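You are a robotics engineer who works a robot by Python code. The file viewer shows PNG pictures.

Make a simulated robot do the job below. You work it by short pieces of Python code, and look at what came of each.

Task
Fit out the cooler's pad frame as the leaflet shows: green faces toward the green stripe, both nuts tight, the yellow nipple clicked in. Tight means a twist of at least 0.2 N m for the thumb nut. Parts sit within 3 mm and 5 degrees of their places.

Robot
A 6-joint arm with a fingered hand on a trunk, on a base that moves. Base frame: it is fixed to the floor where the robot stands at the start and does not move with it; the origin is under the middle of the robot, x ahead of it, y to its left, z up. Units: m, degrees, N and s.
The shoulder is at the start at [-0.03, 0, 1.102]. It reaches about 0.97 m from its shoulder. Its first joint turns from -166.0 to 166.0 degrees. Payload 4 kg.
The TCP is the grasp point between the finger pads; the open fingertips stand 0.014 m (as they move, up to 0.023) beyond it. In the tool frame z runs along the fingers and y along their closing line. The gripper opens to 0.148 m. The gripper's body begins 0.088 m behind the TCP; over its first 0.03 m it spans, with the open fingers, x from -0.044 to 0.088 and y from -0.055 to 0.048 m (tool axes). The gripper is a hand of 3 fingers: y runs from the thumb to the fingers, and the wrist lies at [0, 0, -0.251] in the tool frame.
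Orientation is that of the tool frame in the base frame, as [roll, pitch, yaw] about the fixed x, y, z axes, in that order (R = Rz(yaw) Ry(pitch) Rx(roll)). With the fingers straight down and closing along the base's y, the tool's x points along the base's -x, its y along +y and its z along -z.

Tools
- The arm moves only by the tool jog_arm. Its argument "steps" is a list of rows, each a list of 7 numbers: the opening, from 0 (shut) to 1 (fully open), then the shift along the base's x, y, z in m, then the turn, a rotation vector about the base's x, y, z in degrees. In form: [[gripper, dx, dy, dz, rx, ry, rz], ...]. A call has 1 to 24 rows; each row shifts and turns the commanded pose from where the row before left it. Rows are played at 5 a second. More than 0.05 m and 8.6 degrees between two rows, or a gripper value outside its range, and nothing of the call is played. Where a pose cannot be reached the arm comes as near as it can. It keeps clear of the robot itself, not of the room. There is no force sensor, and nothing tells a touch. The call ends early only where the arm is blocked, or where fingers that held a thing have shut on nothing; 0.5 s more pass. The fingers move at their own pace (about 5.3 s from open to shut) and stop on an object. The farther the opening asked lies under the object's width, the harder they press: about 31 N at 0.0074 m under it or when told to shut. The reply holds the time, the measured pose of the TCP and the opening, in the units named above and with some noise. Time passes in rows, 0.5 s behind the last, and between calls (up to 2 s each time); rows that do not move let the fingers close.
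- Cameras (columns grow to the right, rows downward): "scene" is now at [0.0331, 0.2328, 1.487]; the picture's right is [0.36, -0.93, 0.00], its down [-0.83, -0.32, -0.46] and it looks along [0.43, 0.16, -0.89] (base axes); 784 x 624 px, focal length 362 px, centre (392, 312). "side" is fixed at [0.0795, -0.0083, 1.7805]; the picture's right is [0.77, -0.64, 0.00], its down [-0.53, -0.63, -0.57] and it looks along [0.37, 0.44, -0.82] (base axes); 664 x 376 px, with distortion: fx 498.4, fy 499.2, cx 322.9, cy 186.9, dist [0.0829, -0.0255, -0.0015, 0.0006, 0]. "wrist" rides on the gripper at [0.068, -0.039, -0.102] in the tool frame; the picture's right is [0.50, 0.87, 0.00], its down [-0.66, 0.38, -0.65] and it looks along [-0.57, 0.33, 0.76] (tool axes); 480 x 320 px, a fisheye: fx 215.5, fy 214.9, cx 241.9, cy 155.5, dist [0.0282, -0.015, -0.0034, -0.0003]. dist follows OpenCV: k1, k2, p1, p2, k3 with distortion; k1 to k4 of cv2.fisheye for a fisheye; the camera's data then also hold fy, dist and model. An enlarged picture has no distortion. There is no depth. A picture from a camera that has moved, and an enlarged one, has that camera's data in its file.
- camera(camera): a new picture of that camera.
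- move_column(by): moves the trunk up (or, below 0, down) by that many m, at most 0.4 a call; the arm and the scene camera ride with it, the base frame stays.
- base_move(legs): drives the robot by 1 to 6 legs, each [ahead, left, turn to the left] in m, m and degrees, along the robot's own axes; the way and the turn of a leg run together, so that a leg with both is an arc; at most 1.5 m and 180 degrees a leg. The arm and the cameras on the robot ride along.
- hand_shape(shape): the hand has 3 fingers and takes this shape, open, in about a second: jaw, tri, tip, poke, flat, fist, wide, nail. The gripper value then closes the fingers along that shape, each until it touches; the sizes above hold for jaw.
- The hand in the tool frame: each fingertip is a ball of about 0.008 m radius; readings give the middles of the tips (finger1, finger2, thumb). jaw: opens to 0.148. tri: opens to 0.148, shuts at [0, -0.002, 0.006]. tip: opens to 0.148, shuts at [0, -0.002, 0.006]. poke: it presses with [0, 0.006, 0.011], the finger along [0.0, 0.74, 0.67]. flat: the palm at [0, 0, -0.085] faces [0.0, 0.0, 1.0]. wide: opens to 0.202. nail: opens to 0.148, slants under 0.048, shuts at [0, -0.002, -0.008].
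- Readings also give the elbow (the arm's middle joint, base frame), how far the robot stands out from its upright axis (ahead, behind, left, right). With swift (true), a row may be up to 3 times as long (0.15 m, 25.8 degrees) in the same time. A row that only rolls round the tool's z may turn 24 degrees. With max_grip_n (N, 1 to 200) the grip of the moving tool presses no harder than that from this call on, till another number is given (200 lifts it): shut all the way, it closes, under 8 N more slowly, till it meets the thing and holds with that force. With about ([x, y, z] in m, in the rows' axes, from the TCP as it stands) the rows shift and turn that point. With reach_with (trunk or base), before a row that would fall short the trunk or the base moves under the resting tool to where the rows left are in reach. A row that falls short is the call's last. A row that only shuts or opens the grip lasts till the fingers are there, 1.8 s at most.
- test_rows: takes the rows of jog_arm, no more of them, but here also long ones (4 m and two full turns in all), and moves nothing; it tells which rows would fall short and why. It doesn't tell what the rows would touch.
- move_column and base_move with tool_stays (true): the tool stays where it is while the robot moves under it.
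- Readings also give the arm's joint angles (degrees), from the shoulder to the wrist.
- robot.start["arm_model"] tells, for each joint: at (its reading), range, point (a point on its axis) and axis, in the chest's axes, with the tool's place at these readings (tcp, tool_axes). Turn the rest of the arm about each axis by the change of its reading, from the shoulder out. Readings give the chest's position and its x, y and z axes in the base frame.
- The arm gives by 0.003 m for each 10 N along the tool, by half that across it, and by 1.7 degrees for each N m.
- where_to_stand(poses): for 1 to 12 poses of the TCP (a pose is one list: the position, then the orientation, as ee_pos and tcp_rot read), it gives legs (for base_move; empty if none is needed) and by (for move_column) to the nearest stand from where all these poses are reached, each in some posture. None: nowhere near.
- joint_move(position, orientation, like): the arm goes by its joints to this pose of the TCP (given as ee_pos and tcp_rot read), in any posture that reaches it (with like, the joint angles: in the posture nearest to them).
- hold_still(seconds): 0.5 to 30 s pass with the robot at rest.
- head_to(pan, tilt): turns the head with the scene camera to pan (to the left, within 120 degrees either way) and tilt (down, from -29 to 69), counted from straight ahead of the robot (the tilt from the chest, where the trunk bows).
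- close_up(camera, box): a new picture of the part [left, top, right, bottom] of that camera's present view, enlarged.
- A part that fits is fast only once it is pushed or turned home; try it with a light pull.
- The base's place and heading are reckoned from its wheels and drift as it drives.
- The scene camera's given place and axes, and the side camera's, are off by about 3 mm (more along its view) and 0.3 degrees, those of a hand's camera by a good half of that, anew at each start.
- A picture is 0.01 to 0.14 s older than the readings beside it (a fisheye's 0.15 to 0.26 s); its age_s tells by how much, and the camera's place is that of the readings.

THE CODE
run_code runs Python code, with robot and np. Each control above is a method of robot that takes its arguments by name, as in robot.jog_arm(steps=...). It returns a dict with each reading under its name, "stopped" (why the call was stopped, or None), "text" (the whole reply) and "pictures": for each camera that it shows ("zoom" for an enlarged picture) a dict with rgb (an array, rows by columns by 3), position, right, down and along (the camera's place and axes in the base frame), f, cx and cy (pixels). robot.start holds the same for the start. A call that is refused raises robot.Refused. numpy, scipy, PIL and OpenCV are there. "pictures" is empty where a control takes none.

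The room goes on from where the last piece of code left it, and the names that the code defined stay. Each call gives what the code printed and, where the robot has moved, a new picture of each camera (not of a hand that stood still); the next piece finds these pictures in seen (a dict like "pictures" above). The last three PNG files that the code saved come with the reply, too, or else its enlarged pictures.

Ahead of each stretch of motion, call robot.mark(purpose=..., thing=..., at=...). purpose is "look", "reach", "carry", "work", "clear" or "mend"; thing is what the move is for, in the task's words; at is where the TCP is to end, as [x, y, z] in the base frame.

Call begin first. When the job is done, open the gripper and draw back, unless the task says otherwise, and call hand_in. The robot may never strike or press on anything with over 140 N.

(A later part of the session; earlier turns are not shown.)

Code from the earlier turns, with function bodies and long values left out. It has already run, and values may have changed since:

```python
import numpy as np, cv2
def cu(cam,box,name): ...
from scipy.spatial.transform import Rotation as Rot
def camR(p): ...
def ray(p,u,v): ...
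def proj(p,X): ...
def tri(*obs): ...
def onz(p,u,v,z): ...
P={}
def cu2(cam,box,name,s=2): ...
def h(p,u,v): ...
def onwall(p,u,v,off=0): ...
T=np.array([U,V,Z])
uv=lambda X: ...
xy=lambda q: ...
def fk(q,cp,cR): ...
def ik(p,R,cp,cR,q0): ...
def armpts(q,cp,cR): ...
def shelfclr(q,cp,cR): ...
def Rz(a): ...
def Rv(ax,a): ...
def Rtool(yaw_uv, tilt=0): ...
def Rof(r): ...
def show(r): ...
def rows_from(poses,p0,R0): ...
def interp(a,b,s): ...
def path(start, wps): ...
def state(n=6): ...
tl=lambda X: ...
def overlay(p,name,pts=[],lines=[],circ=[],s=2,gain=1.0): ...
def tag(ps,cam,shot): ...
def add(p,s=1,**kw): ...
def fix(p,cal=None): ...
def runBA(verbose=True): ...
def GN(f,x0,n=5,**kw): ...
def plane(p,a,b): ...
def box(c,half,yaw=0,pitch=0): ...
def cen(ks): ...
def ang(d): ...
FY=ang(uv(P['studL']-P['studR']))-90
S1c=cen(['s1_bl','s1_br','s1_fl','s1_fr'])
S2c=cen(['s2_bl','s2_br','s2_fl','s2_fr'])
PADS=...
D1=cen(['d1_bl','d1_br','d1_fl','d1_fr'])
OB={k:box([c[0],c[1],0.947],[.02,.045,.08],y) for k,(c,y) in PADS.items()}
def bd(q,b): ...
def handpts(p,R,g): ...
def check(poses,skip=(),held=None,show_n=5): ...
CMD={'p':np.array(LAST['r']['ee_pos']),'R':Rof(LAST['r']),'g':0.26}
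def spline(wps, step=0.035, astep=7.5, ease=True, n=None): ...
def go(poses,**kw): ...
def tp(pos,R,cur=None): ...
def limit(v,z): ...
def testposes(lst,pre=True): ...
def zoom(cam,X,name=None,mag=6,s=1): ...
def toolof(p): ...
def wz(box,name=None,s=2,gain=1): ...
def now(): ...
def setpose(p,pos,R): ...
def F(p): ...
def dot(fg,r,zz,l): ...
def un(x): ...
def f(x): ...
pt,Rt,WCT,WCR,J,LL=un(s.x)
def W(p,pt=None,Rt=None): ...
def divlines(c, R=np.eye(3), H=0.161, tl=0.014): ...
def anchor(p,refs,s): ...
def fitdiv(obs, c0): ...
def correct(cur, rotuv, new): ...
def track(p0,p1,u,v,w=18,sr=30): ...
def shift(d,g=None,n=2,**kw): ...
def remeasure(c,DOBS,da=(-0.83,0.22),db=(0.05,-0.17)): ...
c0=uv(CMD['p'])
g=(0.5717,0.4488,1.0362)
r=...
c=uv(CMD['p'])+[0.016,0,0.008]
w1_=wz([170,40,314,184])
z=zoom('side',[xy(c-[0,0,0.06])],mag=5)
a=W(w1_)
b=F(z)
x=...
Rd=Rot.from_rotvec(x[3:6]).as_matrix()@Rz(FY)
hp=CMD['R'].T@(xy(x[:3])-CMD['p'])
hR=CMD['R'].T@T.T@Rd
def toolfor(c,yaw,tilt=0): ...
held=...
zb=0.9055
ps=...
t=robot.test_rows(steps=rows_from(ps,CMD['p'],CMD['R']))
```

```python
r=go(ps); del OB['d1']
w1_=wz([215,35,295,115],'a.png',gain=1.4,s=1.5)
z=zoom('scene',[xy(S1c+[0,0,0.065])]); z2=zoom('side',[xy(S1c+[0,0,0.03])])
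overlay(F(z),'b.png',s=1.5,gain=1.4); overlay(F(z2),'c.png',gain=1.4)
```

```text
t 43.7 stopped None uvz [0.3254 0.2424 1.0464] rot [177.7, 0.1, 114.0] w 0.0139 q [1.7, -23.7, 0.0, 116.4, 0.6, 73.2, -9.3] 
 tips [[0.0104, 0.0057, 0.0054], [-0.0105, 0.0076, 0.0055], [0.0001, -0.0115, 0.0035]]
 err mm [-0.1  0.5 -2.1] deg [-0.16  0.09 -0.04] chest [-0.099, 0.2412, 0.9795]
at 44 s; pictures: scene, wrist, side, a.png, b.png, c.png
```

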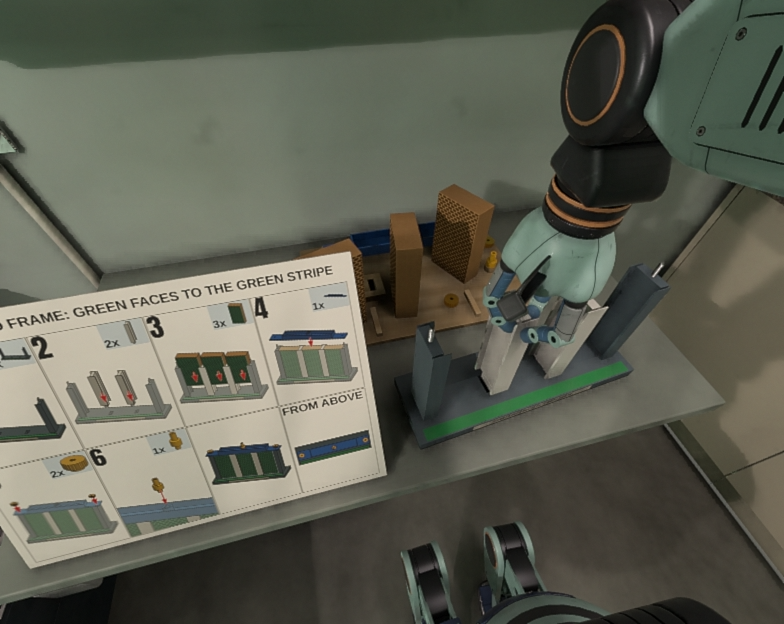

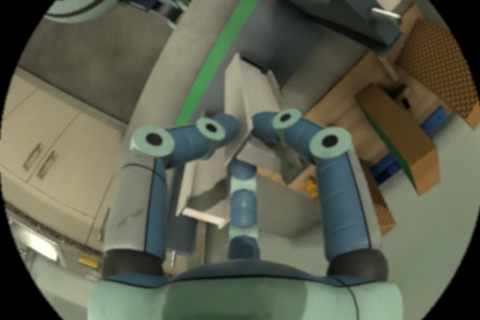

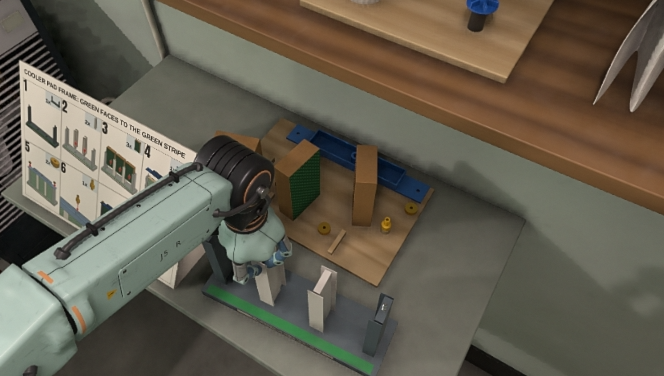

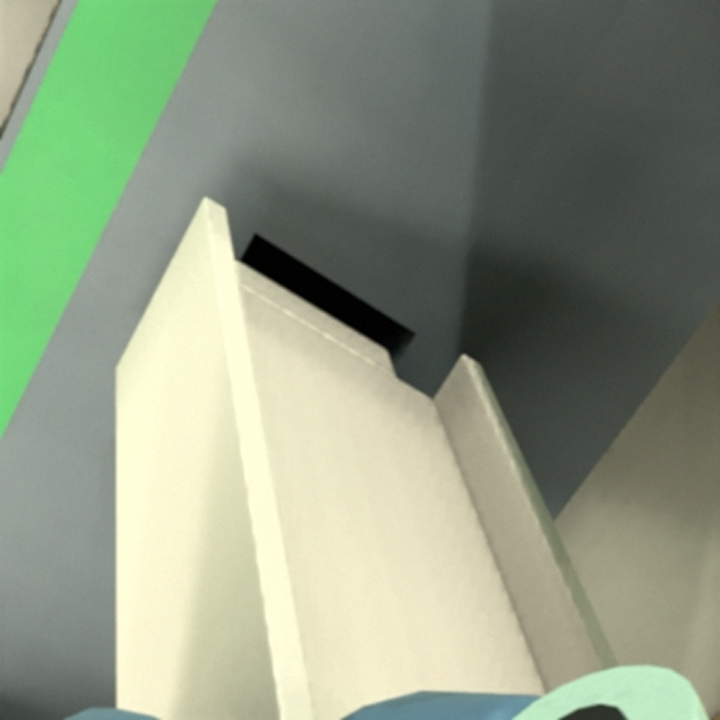

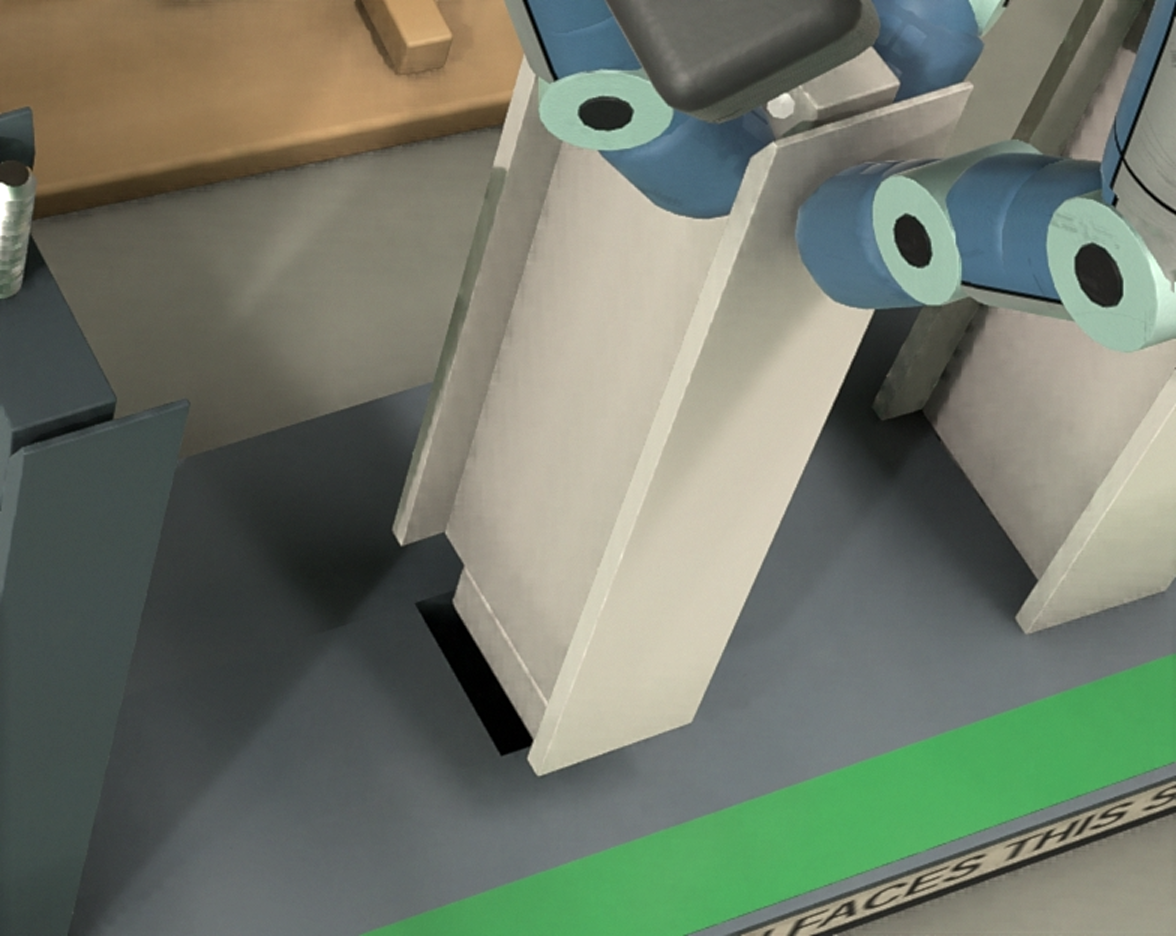

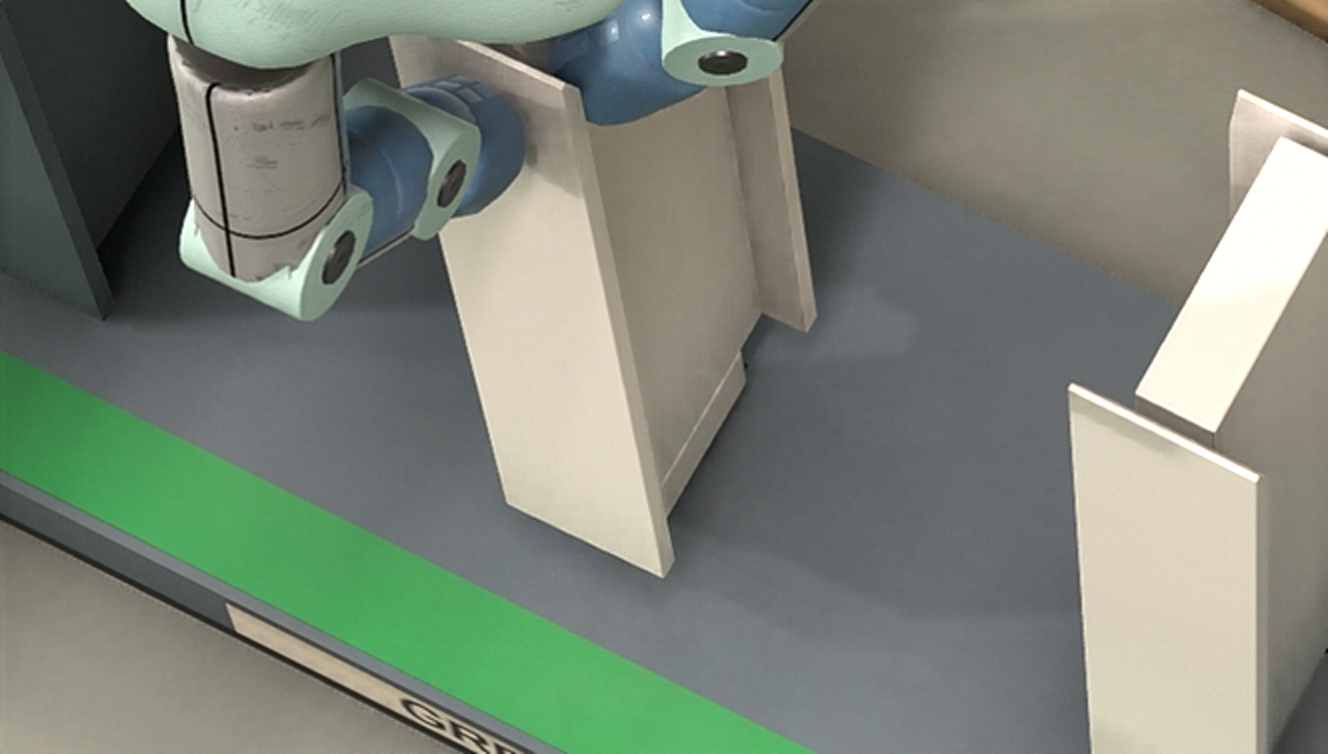

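```python
a=anchor(z,dict(s1_bl=(415,603),s1_fl=(501,756)),1.5); b=F(z2); b['cx']+=0.05; b['cy']-=0.17
DA=(a['cx']-z['cx'],a['cy']-z['cy'])
DOBS=[(z,1.5,(-2,2,0),538,776),(z,1.5,(-2,-2,0),692,722),(z,1.5,(-1,2,0),527,758),(z,1.5,(1,2,0),402,546),(z,1.5,(2,2,0),392,529),(z,1.5,(1,1,0),446,531),(z,1.5,(-2,2,1),775,143),(z,1.5,(-2,-2,1),972,83),
(z2,2,(-2,2,0),506,502),(z2,2,(-2,-2,0),664,577),(z2,2,(-1,-2,0),675,561),(z2,2,(1,-2,0),807,333),(z2,2,(2,-2,0),818,316),(z2,2,(-2,-2,1),565,85)]
x=fitdiv([(a if p is z else b,s,m,u,v) for p,s,m,u,v in DOBS],S1c)
def tipoff(x,c): return (x[:3]+Rot.from_rotvec(x[3:6]).apply([0,0,-0.0125])-c)*1000
d=tipoff(x,S1c); print(d)
if np.abs(d[:2]).max()<6:
    r=shift([-d[0],-d[1],-(d[2]-1.8)]); x=remeasure(S1c,DOBS,DA); print(tipoff(x,S1c))
```

```text
anchor [-0.29  0.68]
rms 0.66 off mm [-3.01 -3.39 18.48] rot [-1.1   1.45  0.03] [0.0245 0.0212 0.014  0.1605]
[-3.325  -3.6303  5.9819]
t 44.4 stopped None uvz [0.3287 0.2454 1.0427] rot [177.7, 0.1, 114.0] w 0.0139 q [0.6, -23.1, 0.0, 116.7, 0.2, 72.4, -8.1] 
 tips [[0.0104, 0.0057, 0.0054], [-0.0105, 0.0076, 0.0055], [0.0001, -0.0115, 0.0035]]
 err mm [-0.1 -0.1 -1.7] deg [-0.16  0.09 -0.04] chest [-0.099, 0.2412, 0.9795]
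14
rms 0.77 off mm [-0.    0.45 13.59] rot [-1.19  1.48  0.04] [0.0245 0.0211 0.014  0.1604]
[-0.3244  0.1917  1.0938]
at 44 s; pictures: scene, wrist, side, a.png, b.png, c.png
```

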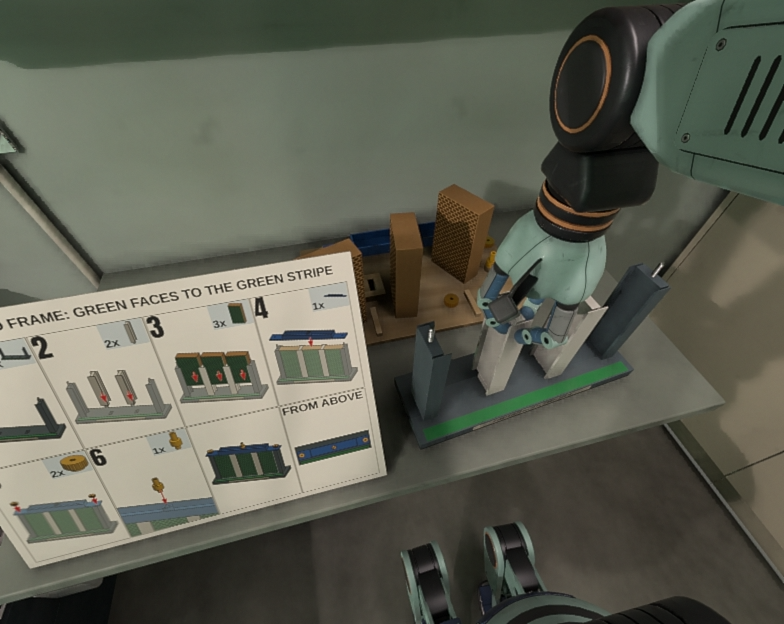

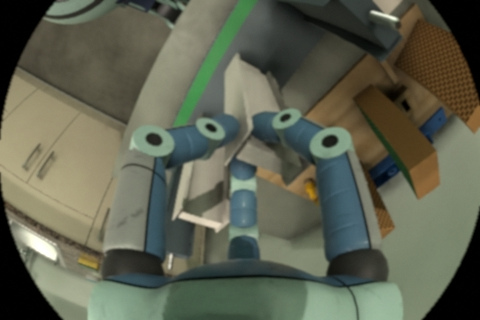

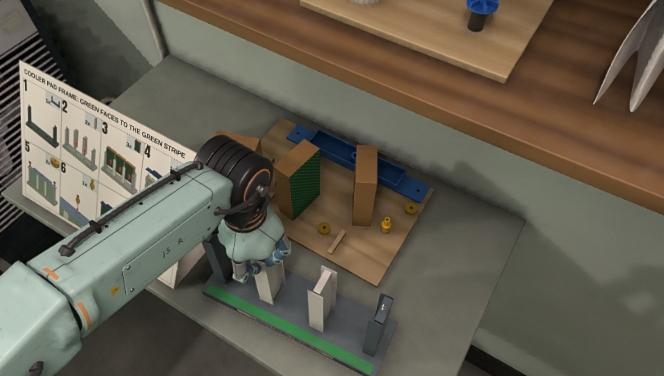

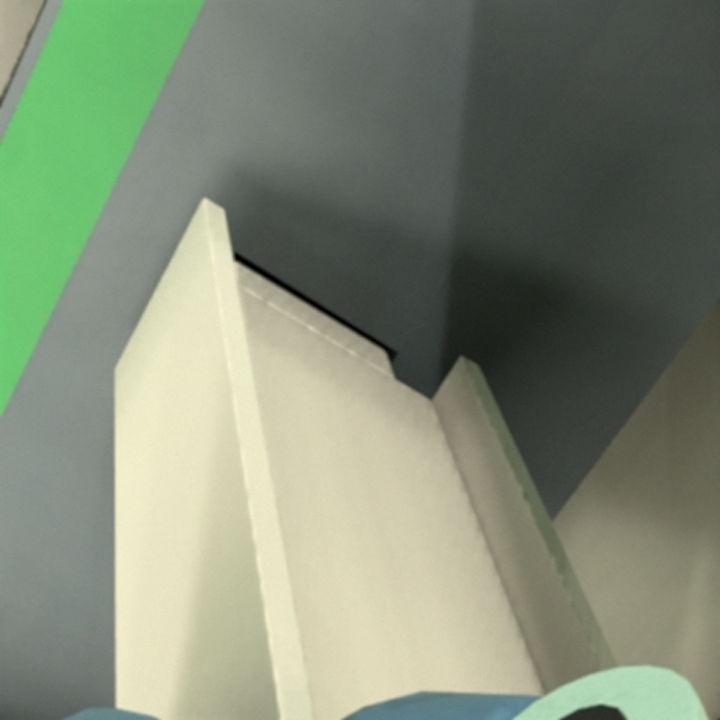

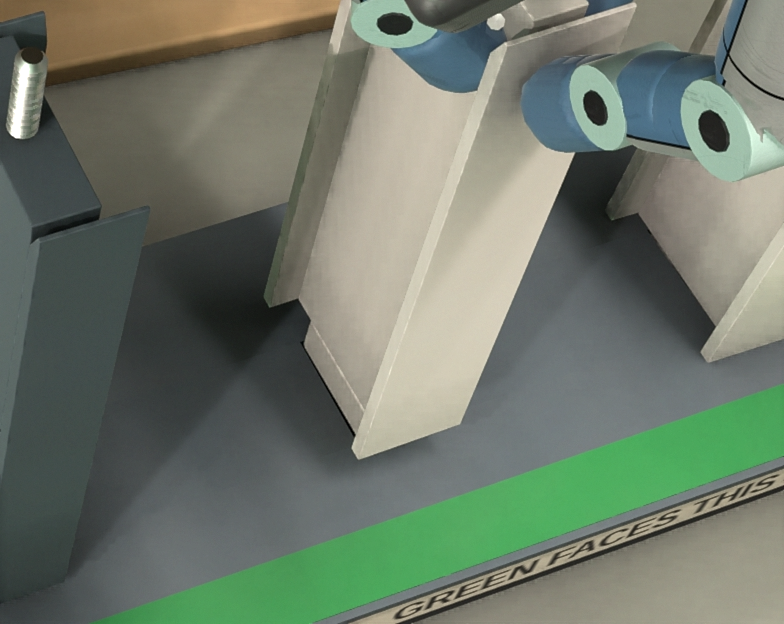

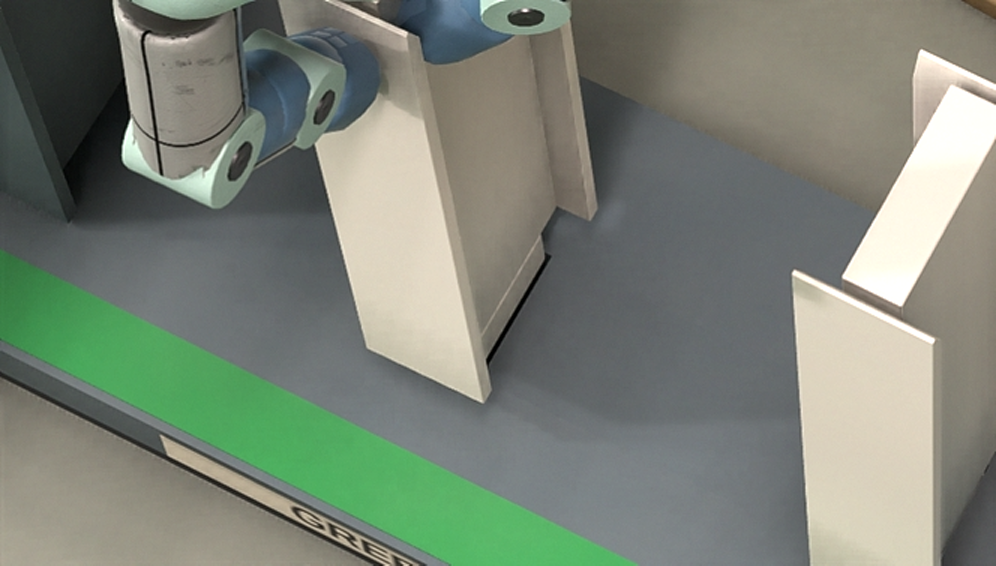

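```python
c0=uv(CMD['p'])
r=go(spline([(c0+[0.0004,-0.0002,-0.001],CMD['R'],0),(c0+[0.0,-0.0004,-0.0055],CMD['R'],0)],step=0.002)); x=remeasure(S1c,DOBS,DA)
if x[2]-S1c[2]<0.0105:
    top=x[:3]+Rot.from_rotvec(x[3:6]).apply([0,0,0.15])-S1c; dz=-(x[2]-S1c[2])-0.0025; c0=uv(CMD['p'])
    robot.mark(purpose='work',thing='second divider',at=list(map(float,xy(c0+[-top[0],-top[1],dz]))))
    r=go(spline([(c0+[-0.8*top[0],-0.8*top[1],-0.005],CMD['R'],0),(c0+[-0.9*top[0],-0.9*top[1],dz],CMD['R'],0)],step=0.003)); x=remeasure(S1c,DOBS,DA)
```

```text
t 45.6 stopped None uvz [0.3273 0.2451 1.0367] rot [177.8, 0.2, 113.7] w 0.0139 q [0.9, -23.0, 0.0, 117.6, 0.4, 71.3, -8.4] 
 tips [[0.0104, 0.0057, 0.0054], [-0.0105, 0.0076, 0.0055], [0.0001, -0.0115, 0.0035]]
 err mm [-1.6  0.  -2.2] deg [-0.27  0.18 -0.34] chest [-0.099, 0.2412, 0.9795]
14
rms 11.54 off mm [-0.08 -0.14  7.56] rot [-0.48  1.26  0.03] [0.0246 0.0211 0.0138 0.1631]
t 47.1 stopped None uvz [0.324  0.2442 1.0286] rot [177.7, 0.2, 113.7] w 0.013 q [1.1, -23.3, 0.0, 119.1, 0.4, 70.0, -8.6] 
 tips [[0.0104, 0.0057, 0.0054], [-0.0105, 0.0076, 0.0055], [0.0001, -0.0115, 0.0035]]
 err mm [-1.9  0.1 -0.2] deg [-0.26  0.08 -0.34] chest [-0.0991, 0.2412, 0.9795]
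12
rms 0.86 off mm [0.11 0.02 0.89] rot [-0.66  0.14  0.16] [0.0245 0.0212 0.0141 0.161 ]
at 47 s; pictures: scene, wrist, side, a.png, b.png, c.png
```

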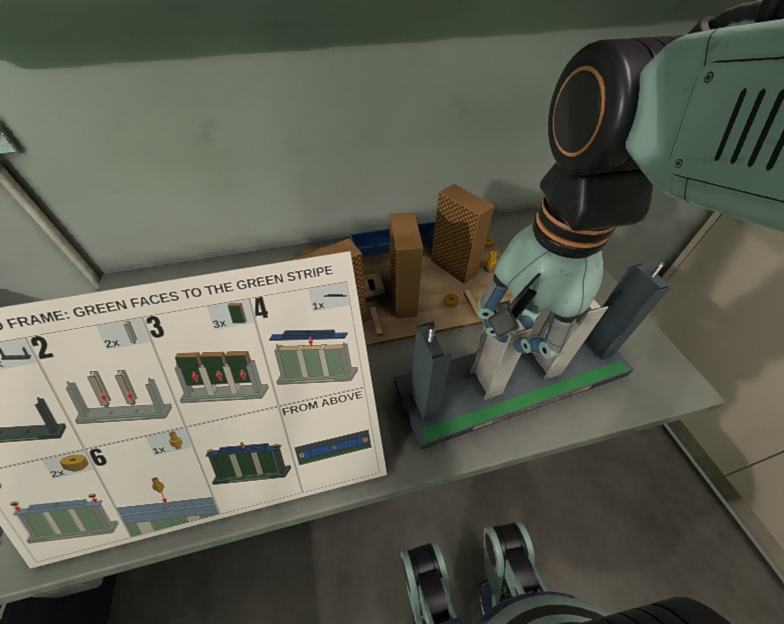

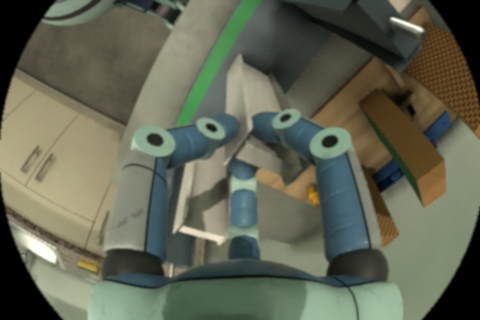

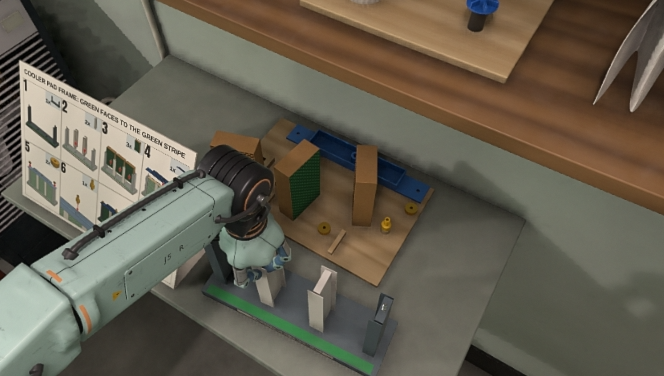

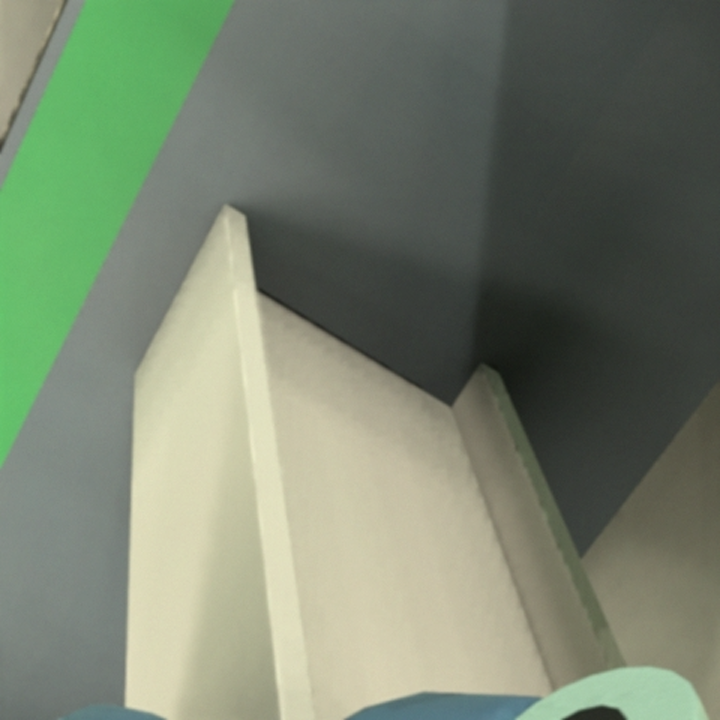

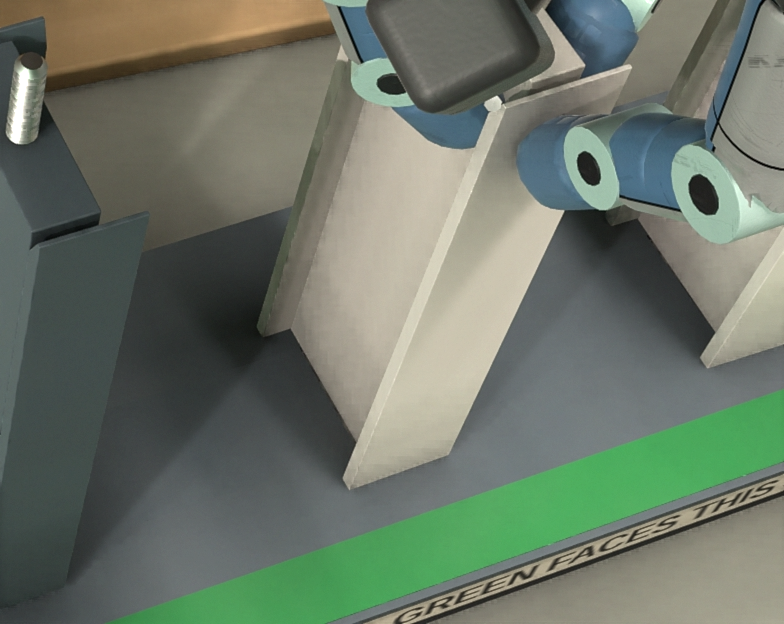

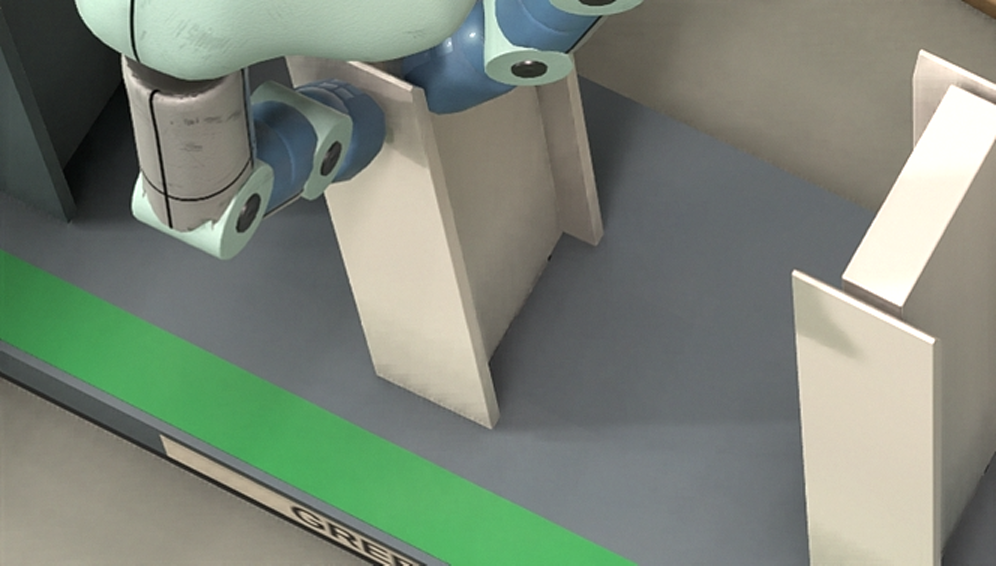

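```python
OB['e1']=box([S1c[0],S1c[1],0.959],[.024,.014,.0805],FY)
OB['nip']=box([0.5863,0.1276,0.889],[.012,.012,.022]); OB['nut1']=box([0.5171,0.2352,0.875],[.014,.014,.008]); OB['nut2']=box([0.6552,0.1031,0.875],[.014,.014,.008])
OB['hold2']=box([0.5865,0.3683,0.875],[.032,.02,.008]); OB['hold1']=box([0.5865,0.4485,0.875],[.032,.02,.008])
dirv=lambda a: np.array([np.cos(np.radians(a)),np.sin(np.radians(a)),0])
def padgrasp(k,z=1.0245):
    c,n=PADS[k]; g=c-0.009*dirv(n); g[2]=z; return g
def padlines(c,R,hx=.02,hy=.045,H=.16):
    # c: uvz of bottom centre
    cs=[(-hx,-hy),(-hx,hy),(hx,hy),(hx,-hy),(-hx,-hy)]
    L=[[(a,b,z) for a,b in cs] for z in (0,H)]+[[(a,b,0),(a,b,H)] for a,b in cs[:4]]
    return [xy(np.array(c)+np.array(l)@R.T) for l in L]
def safe(ps,**kw):
    check(ps,**kw); ok=True
    t=robot.test_rows(steps=rows_from(ps if len(ps)<=24 else ps[::-1][::2][::-1],CMD['p'],CMD['R'])); print(len(ps),t['text'].split('\n')[0])
    rows=np.array(rows_from(ps,CMD['p'],CMD['R'])); print('max step',np.linalg.norm(rows[:,1:4],axis=1).max().round(4),np.linalg.norm(rows[:,4:],axis=1).max().round(2))
    return not t.get('would fall short')
def mark(purpose,thing,at): robot.mark(purpose=purpose,thing=thing,at=list(map(float,xy(at))))
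c0=uv(CMD['p']); g=padgrasp('B'); yw=PADS['B'][1]+180
mark('clear','second divider',[c0[0],c0[1],1.06])
r=go([(CMD['p']+xy([0,-0.001,0]),CMD['R'],0.22)]); c0=uv(CMD['p'])
ps=spline([((c0[0],c0[1],1.058),CMD['R'],0.3,0.015),((0.36,0.255,1.066),Rtool(20),0.49,0.03),((0.53,0.318,1.056),Rtool(yw-6),0.49),((g[0],g[1],1.046),Rtool(yw),0.49,0.02)],step=0.04,astep=8)
if safe(ps):
    mark('reach','first pad',g)
    r=go(ps); now()
    w1_=wz([140,30,340,230]); L=padlines([*PADS['B'][0][:2],0.867],Rz(yw)); overlay(W(w1_),'a.png',lines=L)
    z2=zoom('side',[xy(S1c/2+S2c/2+[0,0,0.08])],mag=4.5); overlay(F(z2),'c.png',lines=divlines(S2c+[0,0,0.161],Rz(FY))[:5]+divlines(S1c+[0,0,0.161],Rz(FY))[:5])
```

```text
t 48.2 stopped None uvz [0.3243 0.2436 1.0286] rot [177.8, 0.2, 113.9] w 0.0329 q [1.3, -23.3, 0.0, 119.3, 0.5, 69.9, -8.9] 
 tips [[0.0208, 0.0122, 0.0058], [-0.0208, 0.012, 0.0065], [0.0003, -0.0235, 0.0065]]
 err mm [-1.7  0.5 -0.2] deg [-0.27  0.18 -0.14] chest [-0.099, 0.2412, 0.9795]
clear [('e1', (0.0012, 0)), ('B', (0.0084, 12)), ('shelf', (0.0126, 9)), ('postL', (0.0321, 4)), ('A', (0.0322, 12))]
q [-10. -24.  70.  -2.  72. -74.] [  2.  14. 118.   1.  84. -10.] end [-10.  14.  70.  -2.  84. -74.]
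13 every row is in reach
max step 0.0281 7.97
t 51.3 stopped None uvz [0.5493 0.3274 1.0444] rot [-180.0, 0.0, -169.7] w 0.0722 q [-10.4, 13.8, 0.0, 70.9, -2.1, 83.6, -73.4] 
 tips [[0.0379, 0.0218, 0.0056], [-0.0384, 0.0221, 0.006], [0.0003, -0.0437, 0.0062]]
 err mm [-1.1  1.6 -1.6] deg [-0.    0.    0.04] chest [-0.099, 0.2413, 0.9796]
cam-tool [0.5506 0.3258 1.0452] [ 0.04 -0.13 -0.  ] cmd [0.5503 0.3258 1.046 ]
at 51 s; pictures: scene, wrist, side, a.png, c.png
```

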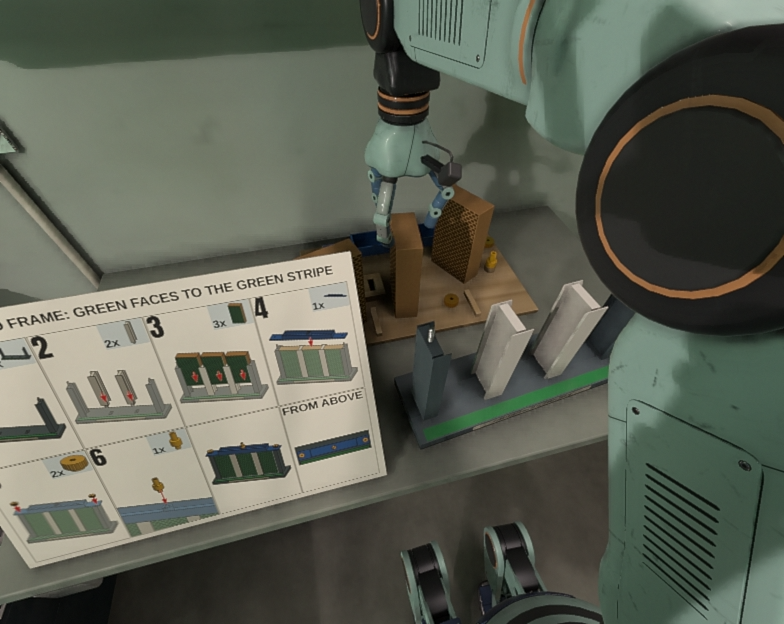

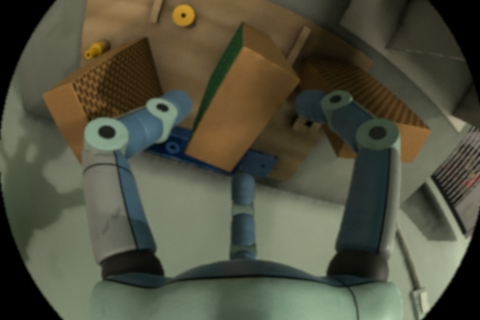

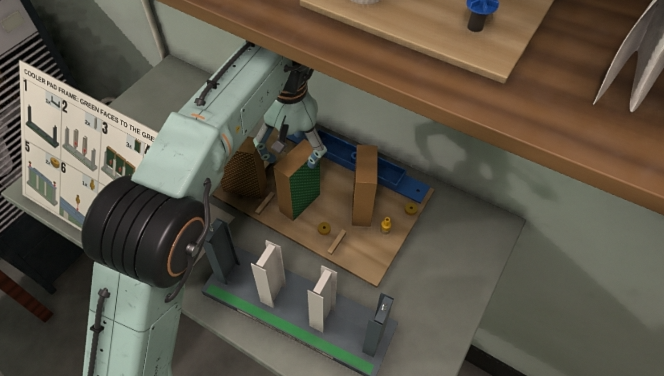

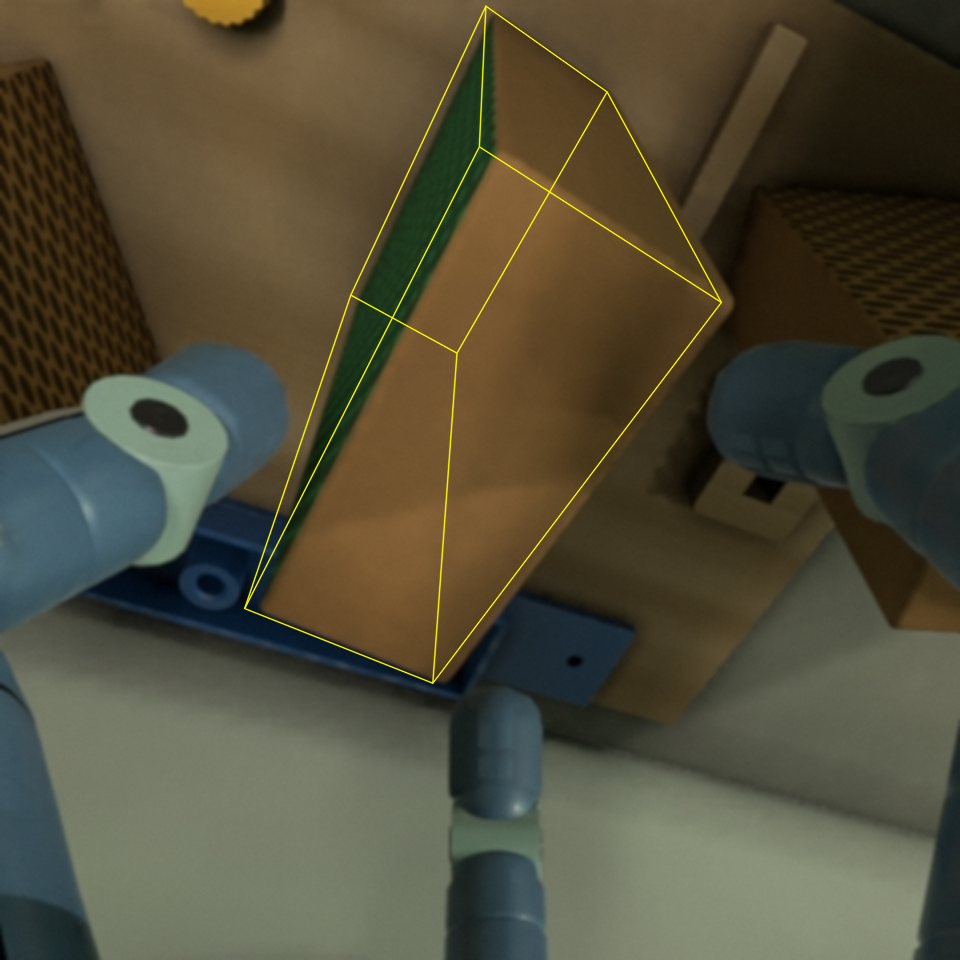

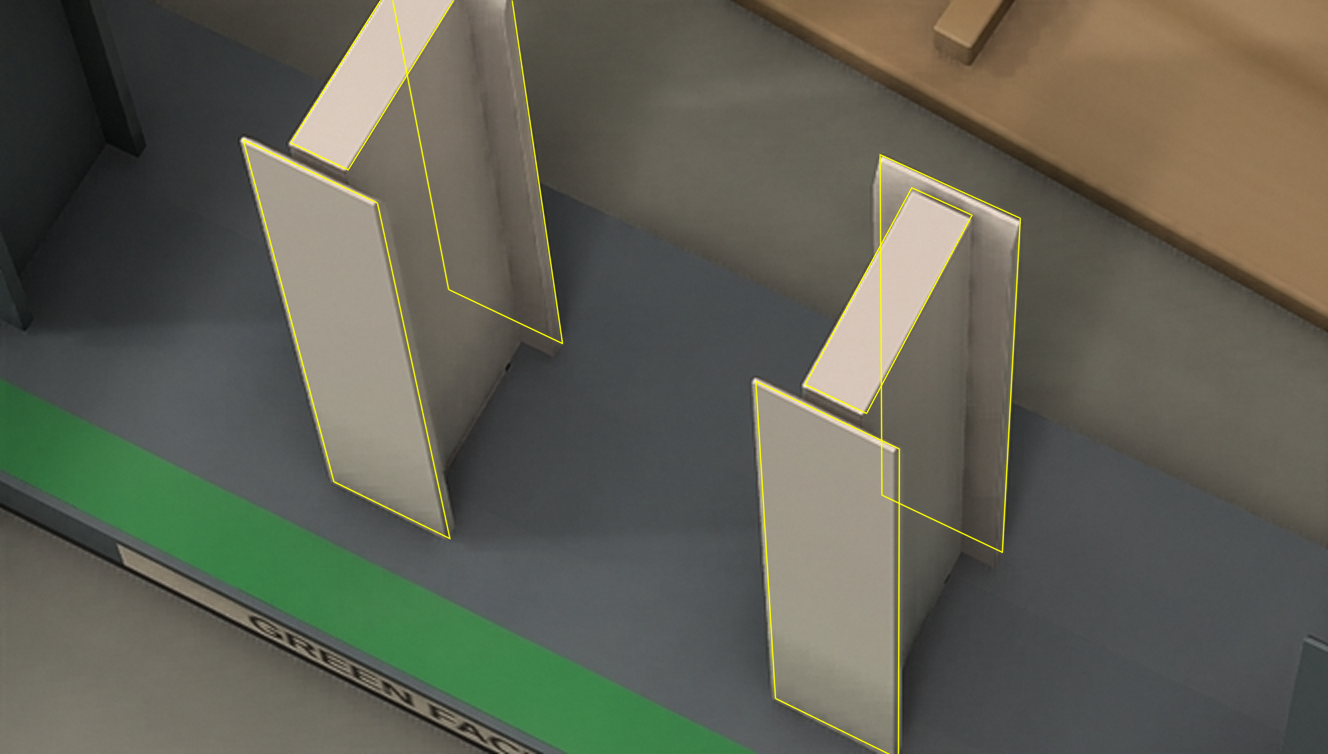

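```python
def pnp(obs,sp=0.002,sr=0.004,sz=0.001):
    # obs: (pic,scale,X(base),u,v) -> true tool offset from the commanded pose (uv axes)
    def f(x):
        pt=CMD['p']+xy(x[:3]); Rt=Rot.from_rotvec(xy(x[3:])).as_matrix()@CMD['R']
        return np.concatenate([x[:2]/sp,x[2:3]/sz,x[3:]/sr]+[(proj(W(p,pt,Rt),X)[0]-[u/s,v/s])/1.0 for p,s,X,u,v in obs])
    s=GN(f,np.zeros(6)); print('pnp rms',np.sqrt(np.mean(s.fun**2)).round(2),'off mm',(s.x[:3]*1000).round(2),'deg',np.degrees(s.x[3:]).round(2)); return s.x
e=pnp([(w1_,2,P['B_fr'],497,146),(w1_,2,P['B_fl'],737,303),(w1_,2,P['B_br'],261,609),(w1_,2,P['B_bl'],447,683),(w1_,2,P['B_fr_bot'],490,10),(w1_,2,xy([0.7099,0.4255,0.8731]),575,661)])
g=padgrasp('B',1.0235)-e[:3]
ps=spline([(g+[0,0,0.012],Rtool(yw),0.49),(g,Rtool(yw),0.46)],step=0.009)+[(xy(g),Rtool(yw),0.0)]*2
r=go(ps,max_grip_n=14)
if r['grip_width']>0.035 and not r['stopped']:
    mark('carry','first pad',(0.358,0.191,1.045))
    r=go(spline([(g+[0,0,0.026],Rtool(yw),0)],step=0.009))
w1_=wz([140,30,340,230]); L=padlines([*PADS['B'][0][:2],0.867+0.027],Rz(yw)); overlay(W(w1_,CMD['p']+xy(e[:3])),'a.png',lines=L)
z2=zoom('side',[P['B_fr']-[0,0,0.02]],mag=3.5); overlay(F(z2),'c.png',lines=L)
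z=zoom('scene',[P['B_fr']-[0,0,0.02]],mag=4.5); overlay(F(z),'b.png',lines=L,s=1.5)
```

```text
pnp rms 0.93 off mm [ 1.37 -2.21 -0.53] deg [ 0.08  0.08 -0.28]
t 54.3 stopped None uvz [0.5474 0.3296 1.0253] rot [180.0, 0.2, -169.8] w 0.0492 q [-10.8, 13.4, 0.0, 74.7, -2.2, 80.0, -72.8] 
 tips [[0.0205, 0.0154, 0.0036], [-0.0187, 0.015, 0.0027], [0.0, -0.0345, 0.0064]]
 err mm [-1.6  1.6  1.3] deg [-0.03 -0.2  -0.06] chest [-0.099, 0.2412, 0.9795]
t 55.4 stopped None uvz [0.548  0.3299 1.0489] rot [180.0, 0.2, -169.8] w 0.0483 q [-11.0, 13.3, 0.0, 70.6, -2.2, 84.1, -72.8] 
 tips [[0.0202, 0.0136, 0.0044], [-0.0204, 0.0125, 0.0033], [-0.0001, -0.0366, 0.0061]]
 err mm [-1.   1.8 -1.1] deg [-0.03 -0.2  -0.06] chest [-0.099, 0.2412, 0.9795]
at 55 s; pictures: scene, wrist, side, a.png, c.png, b.png
```

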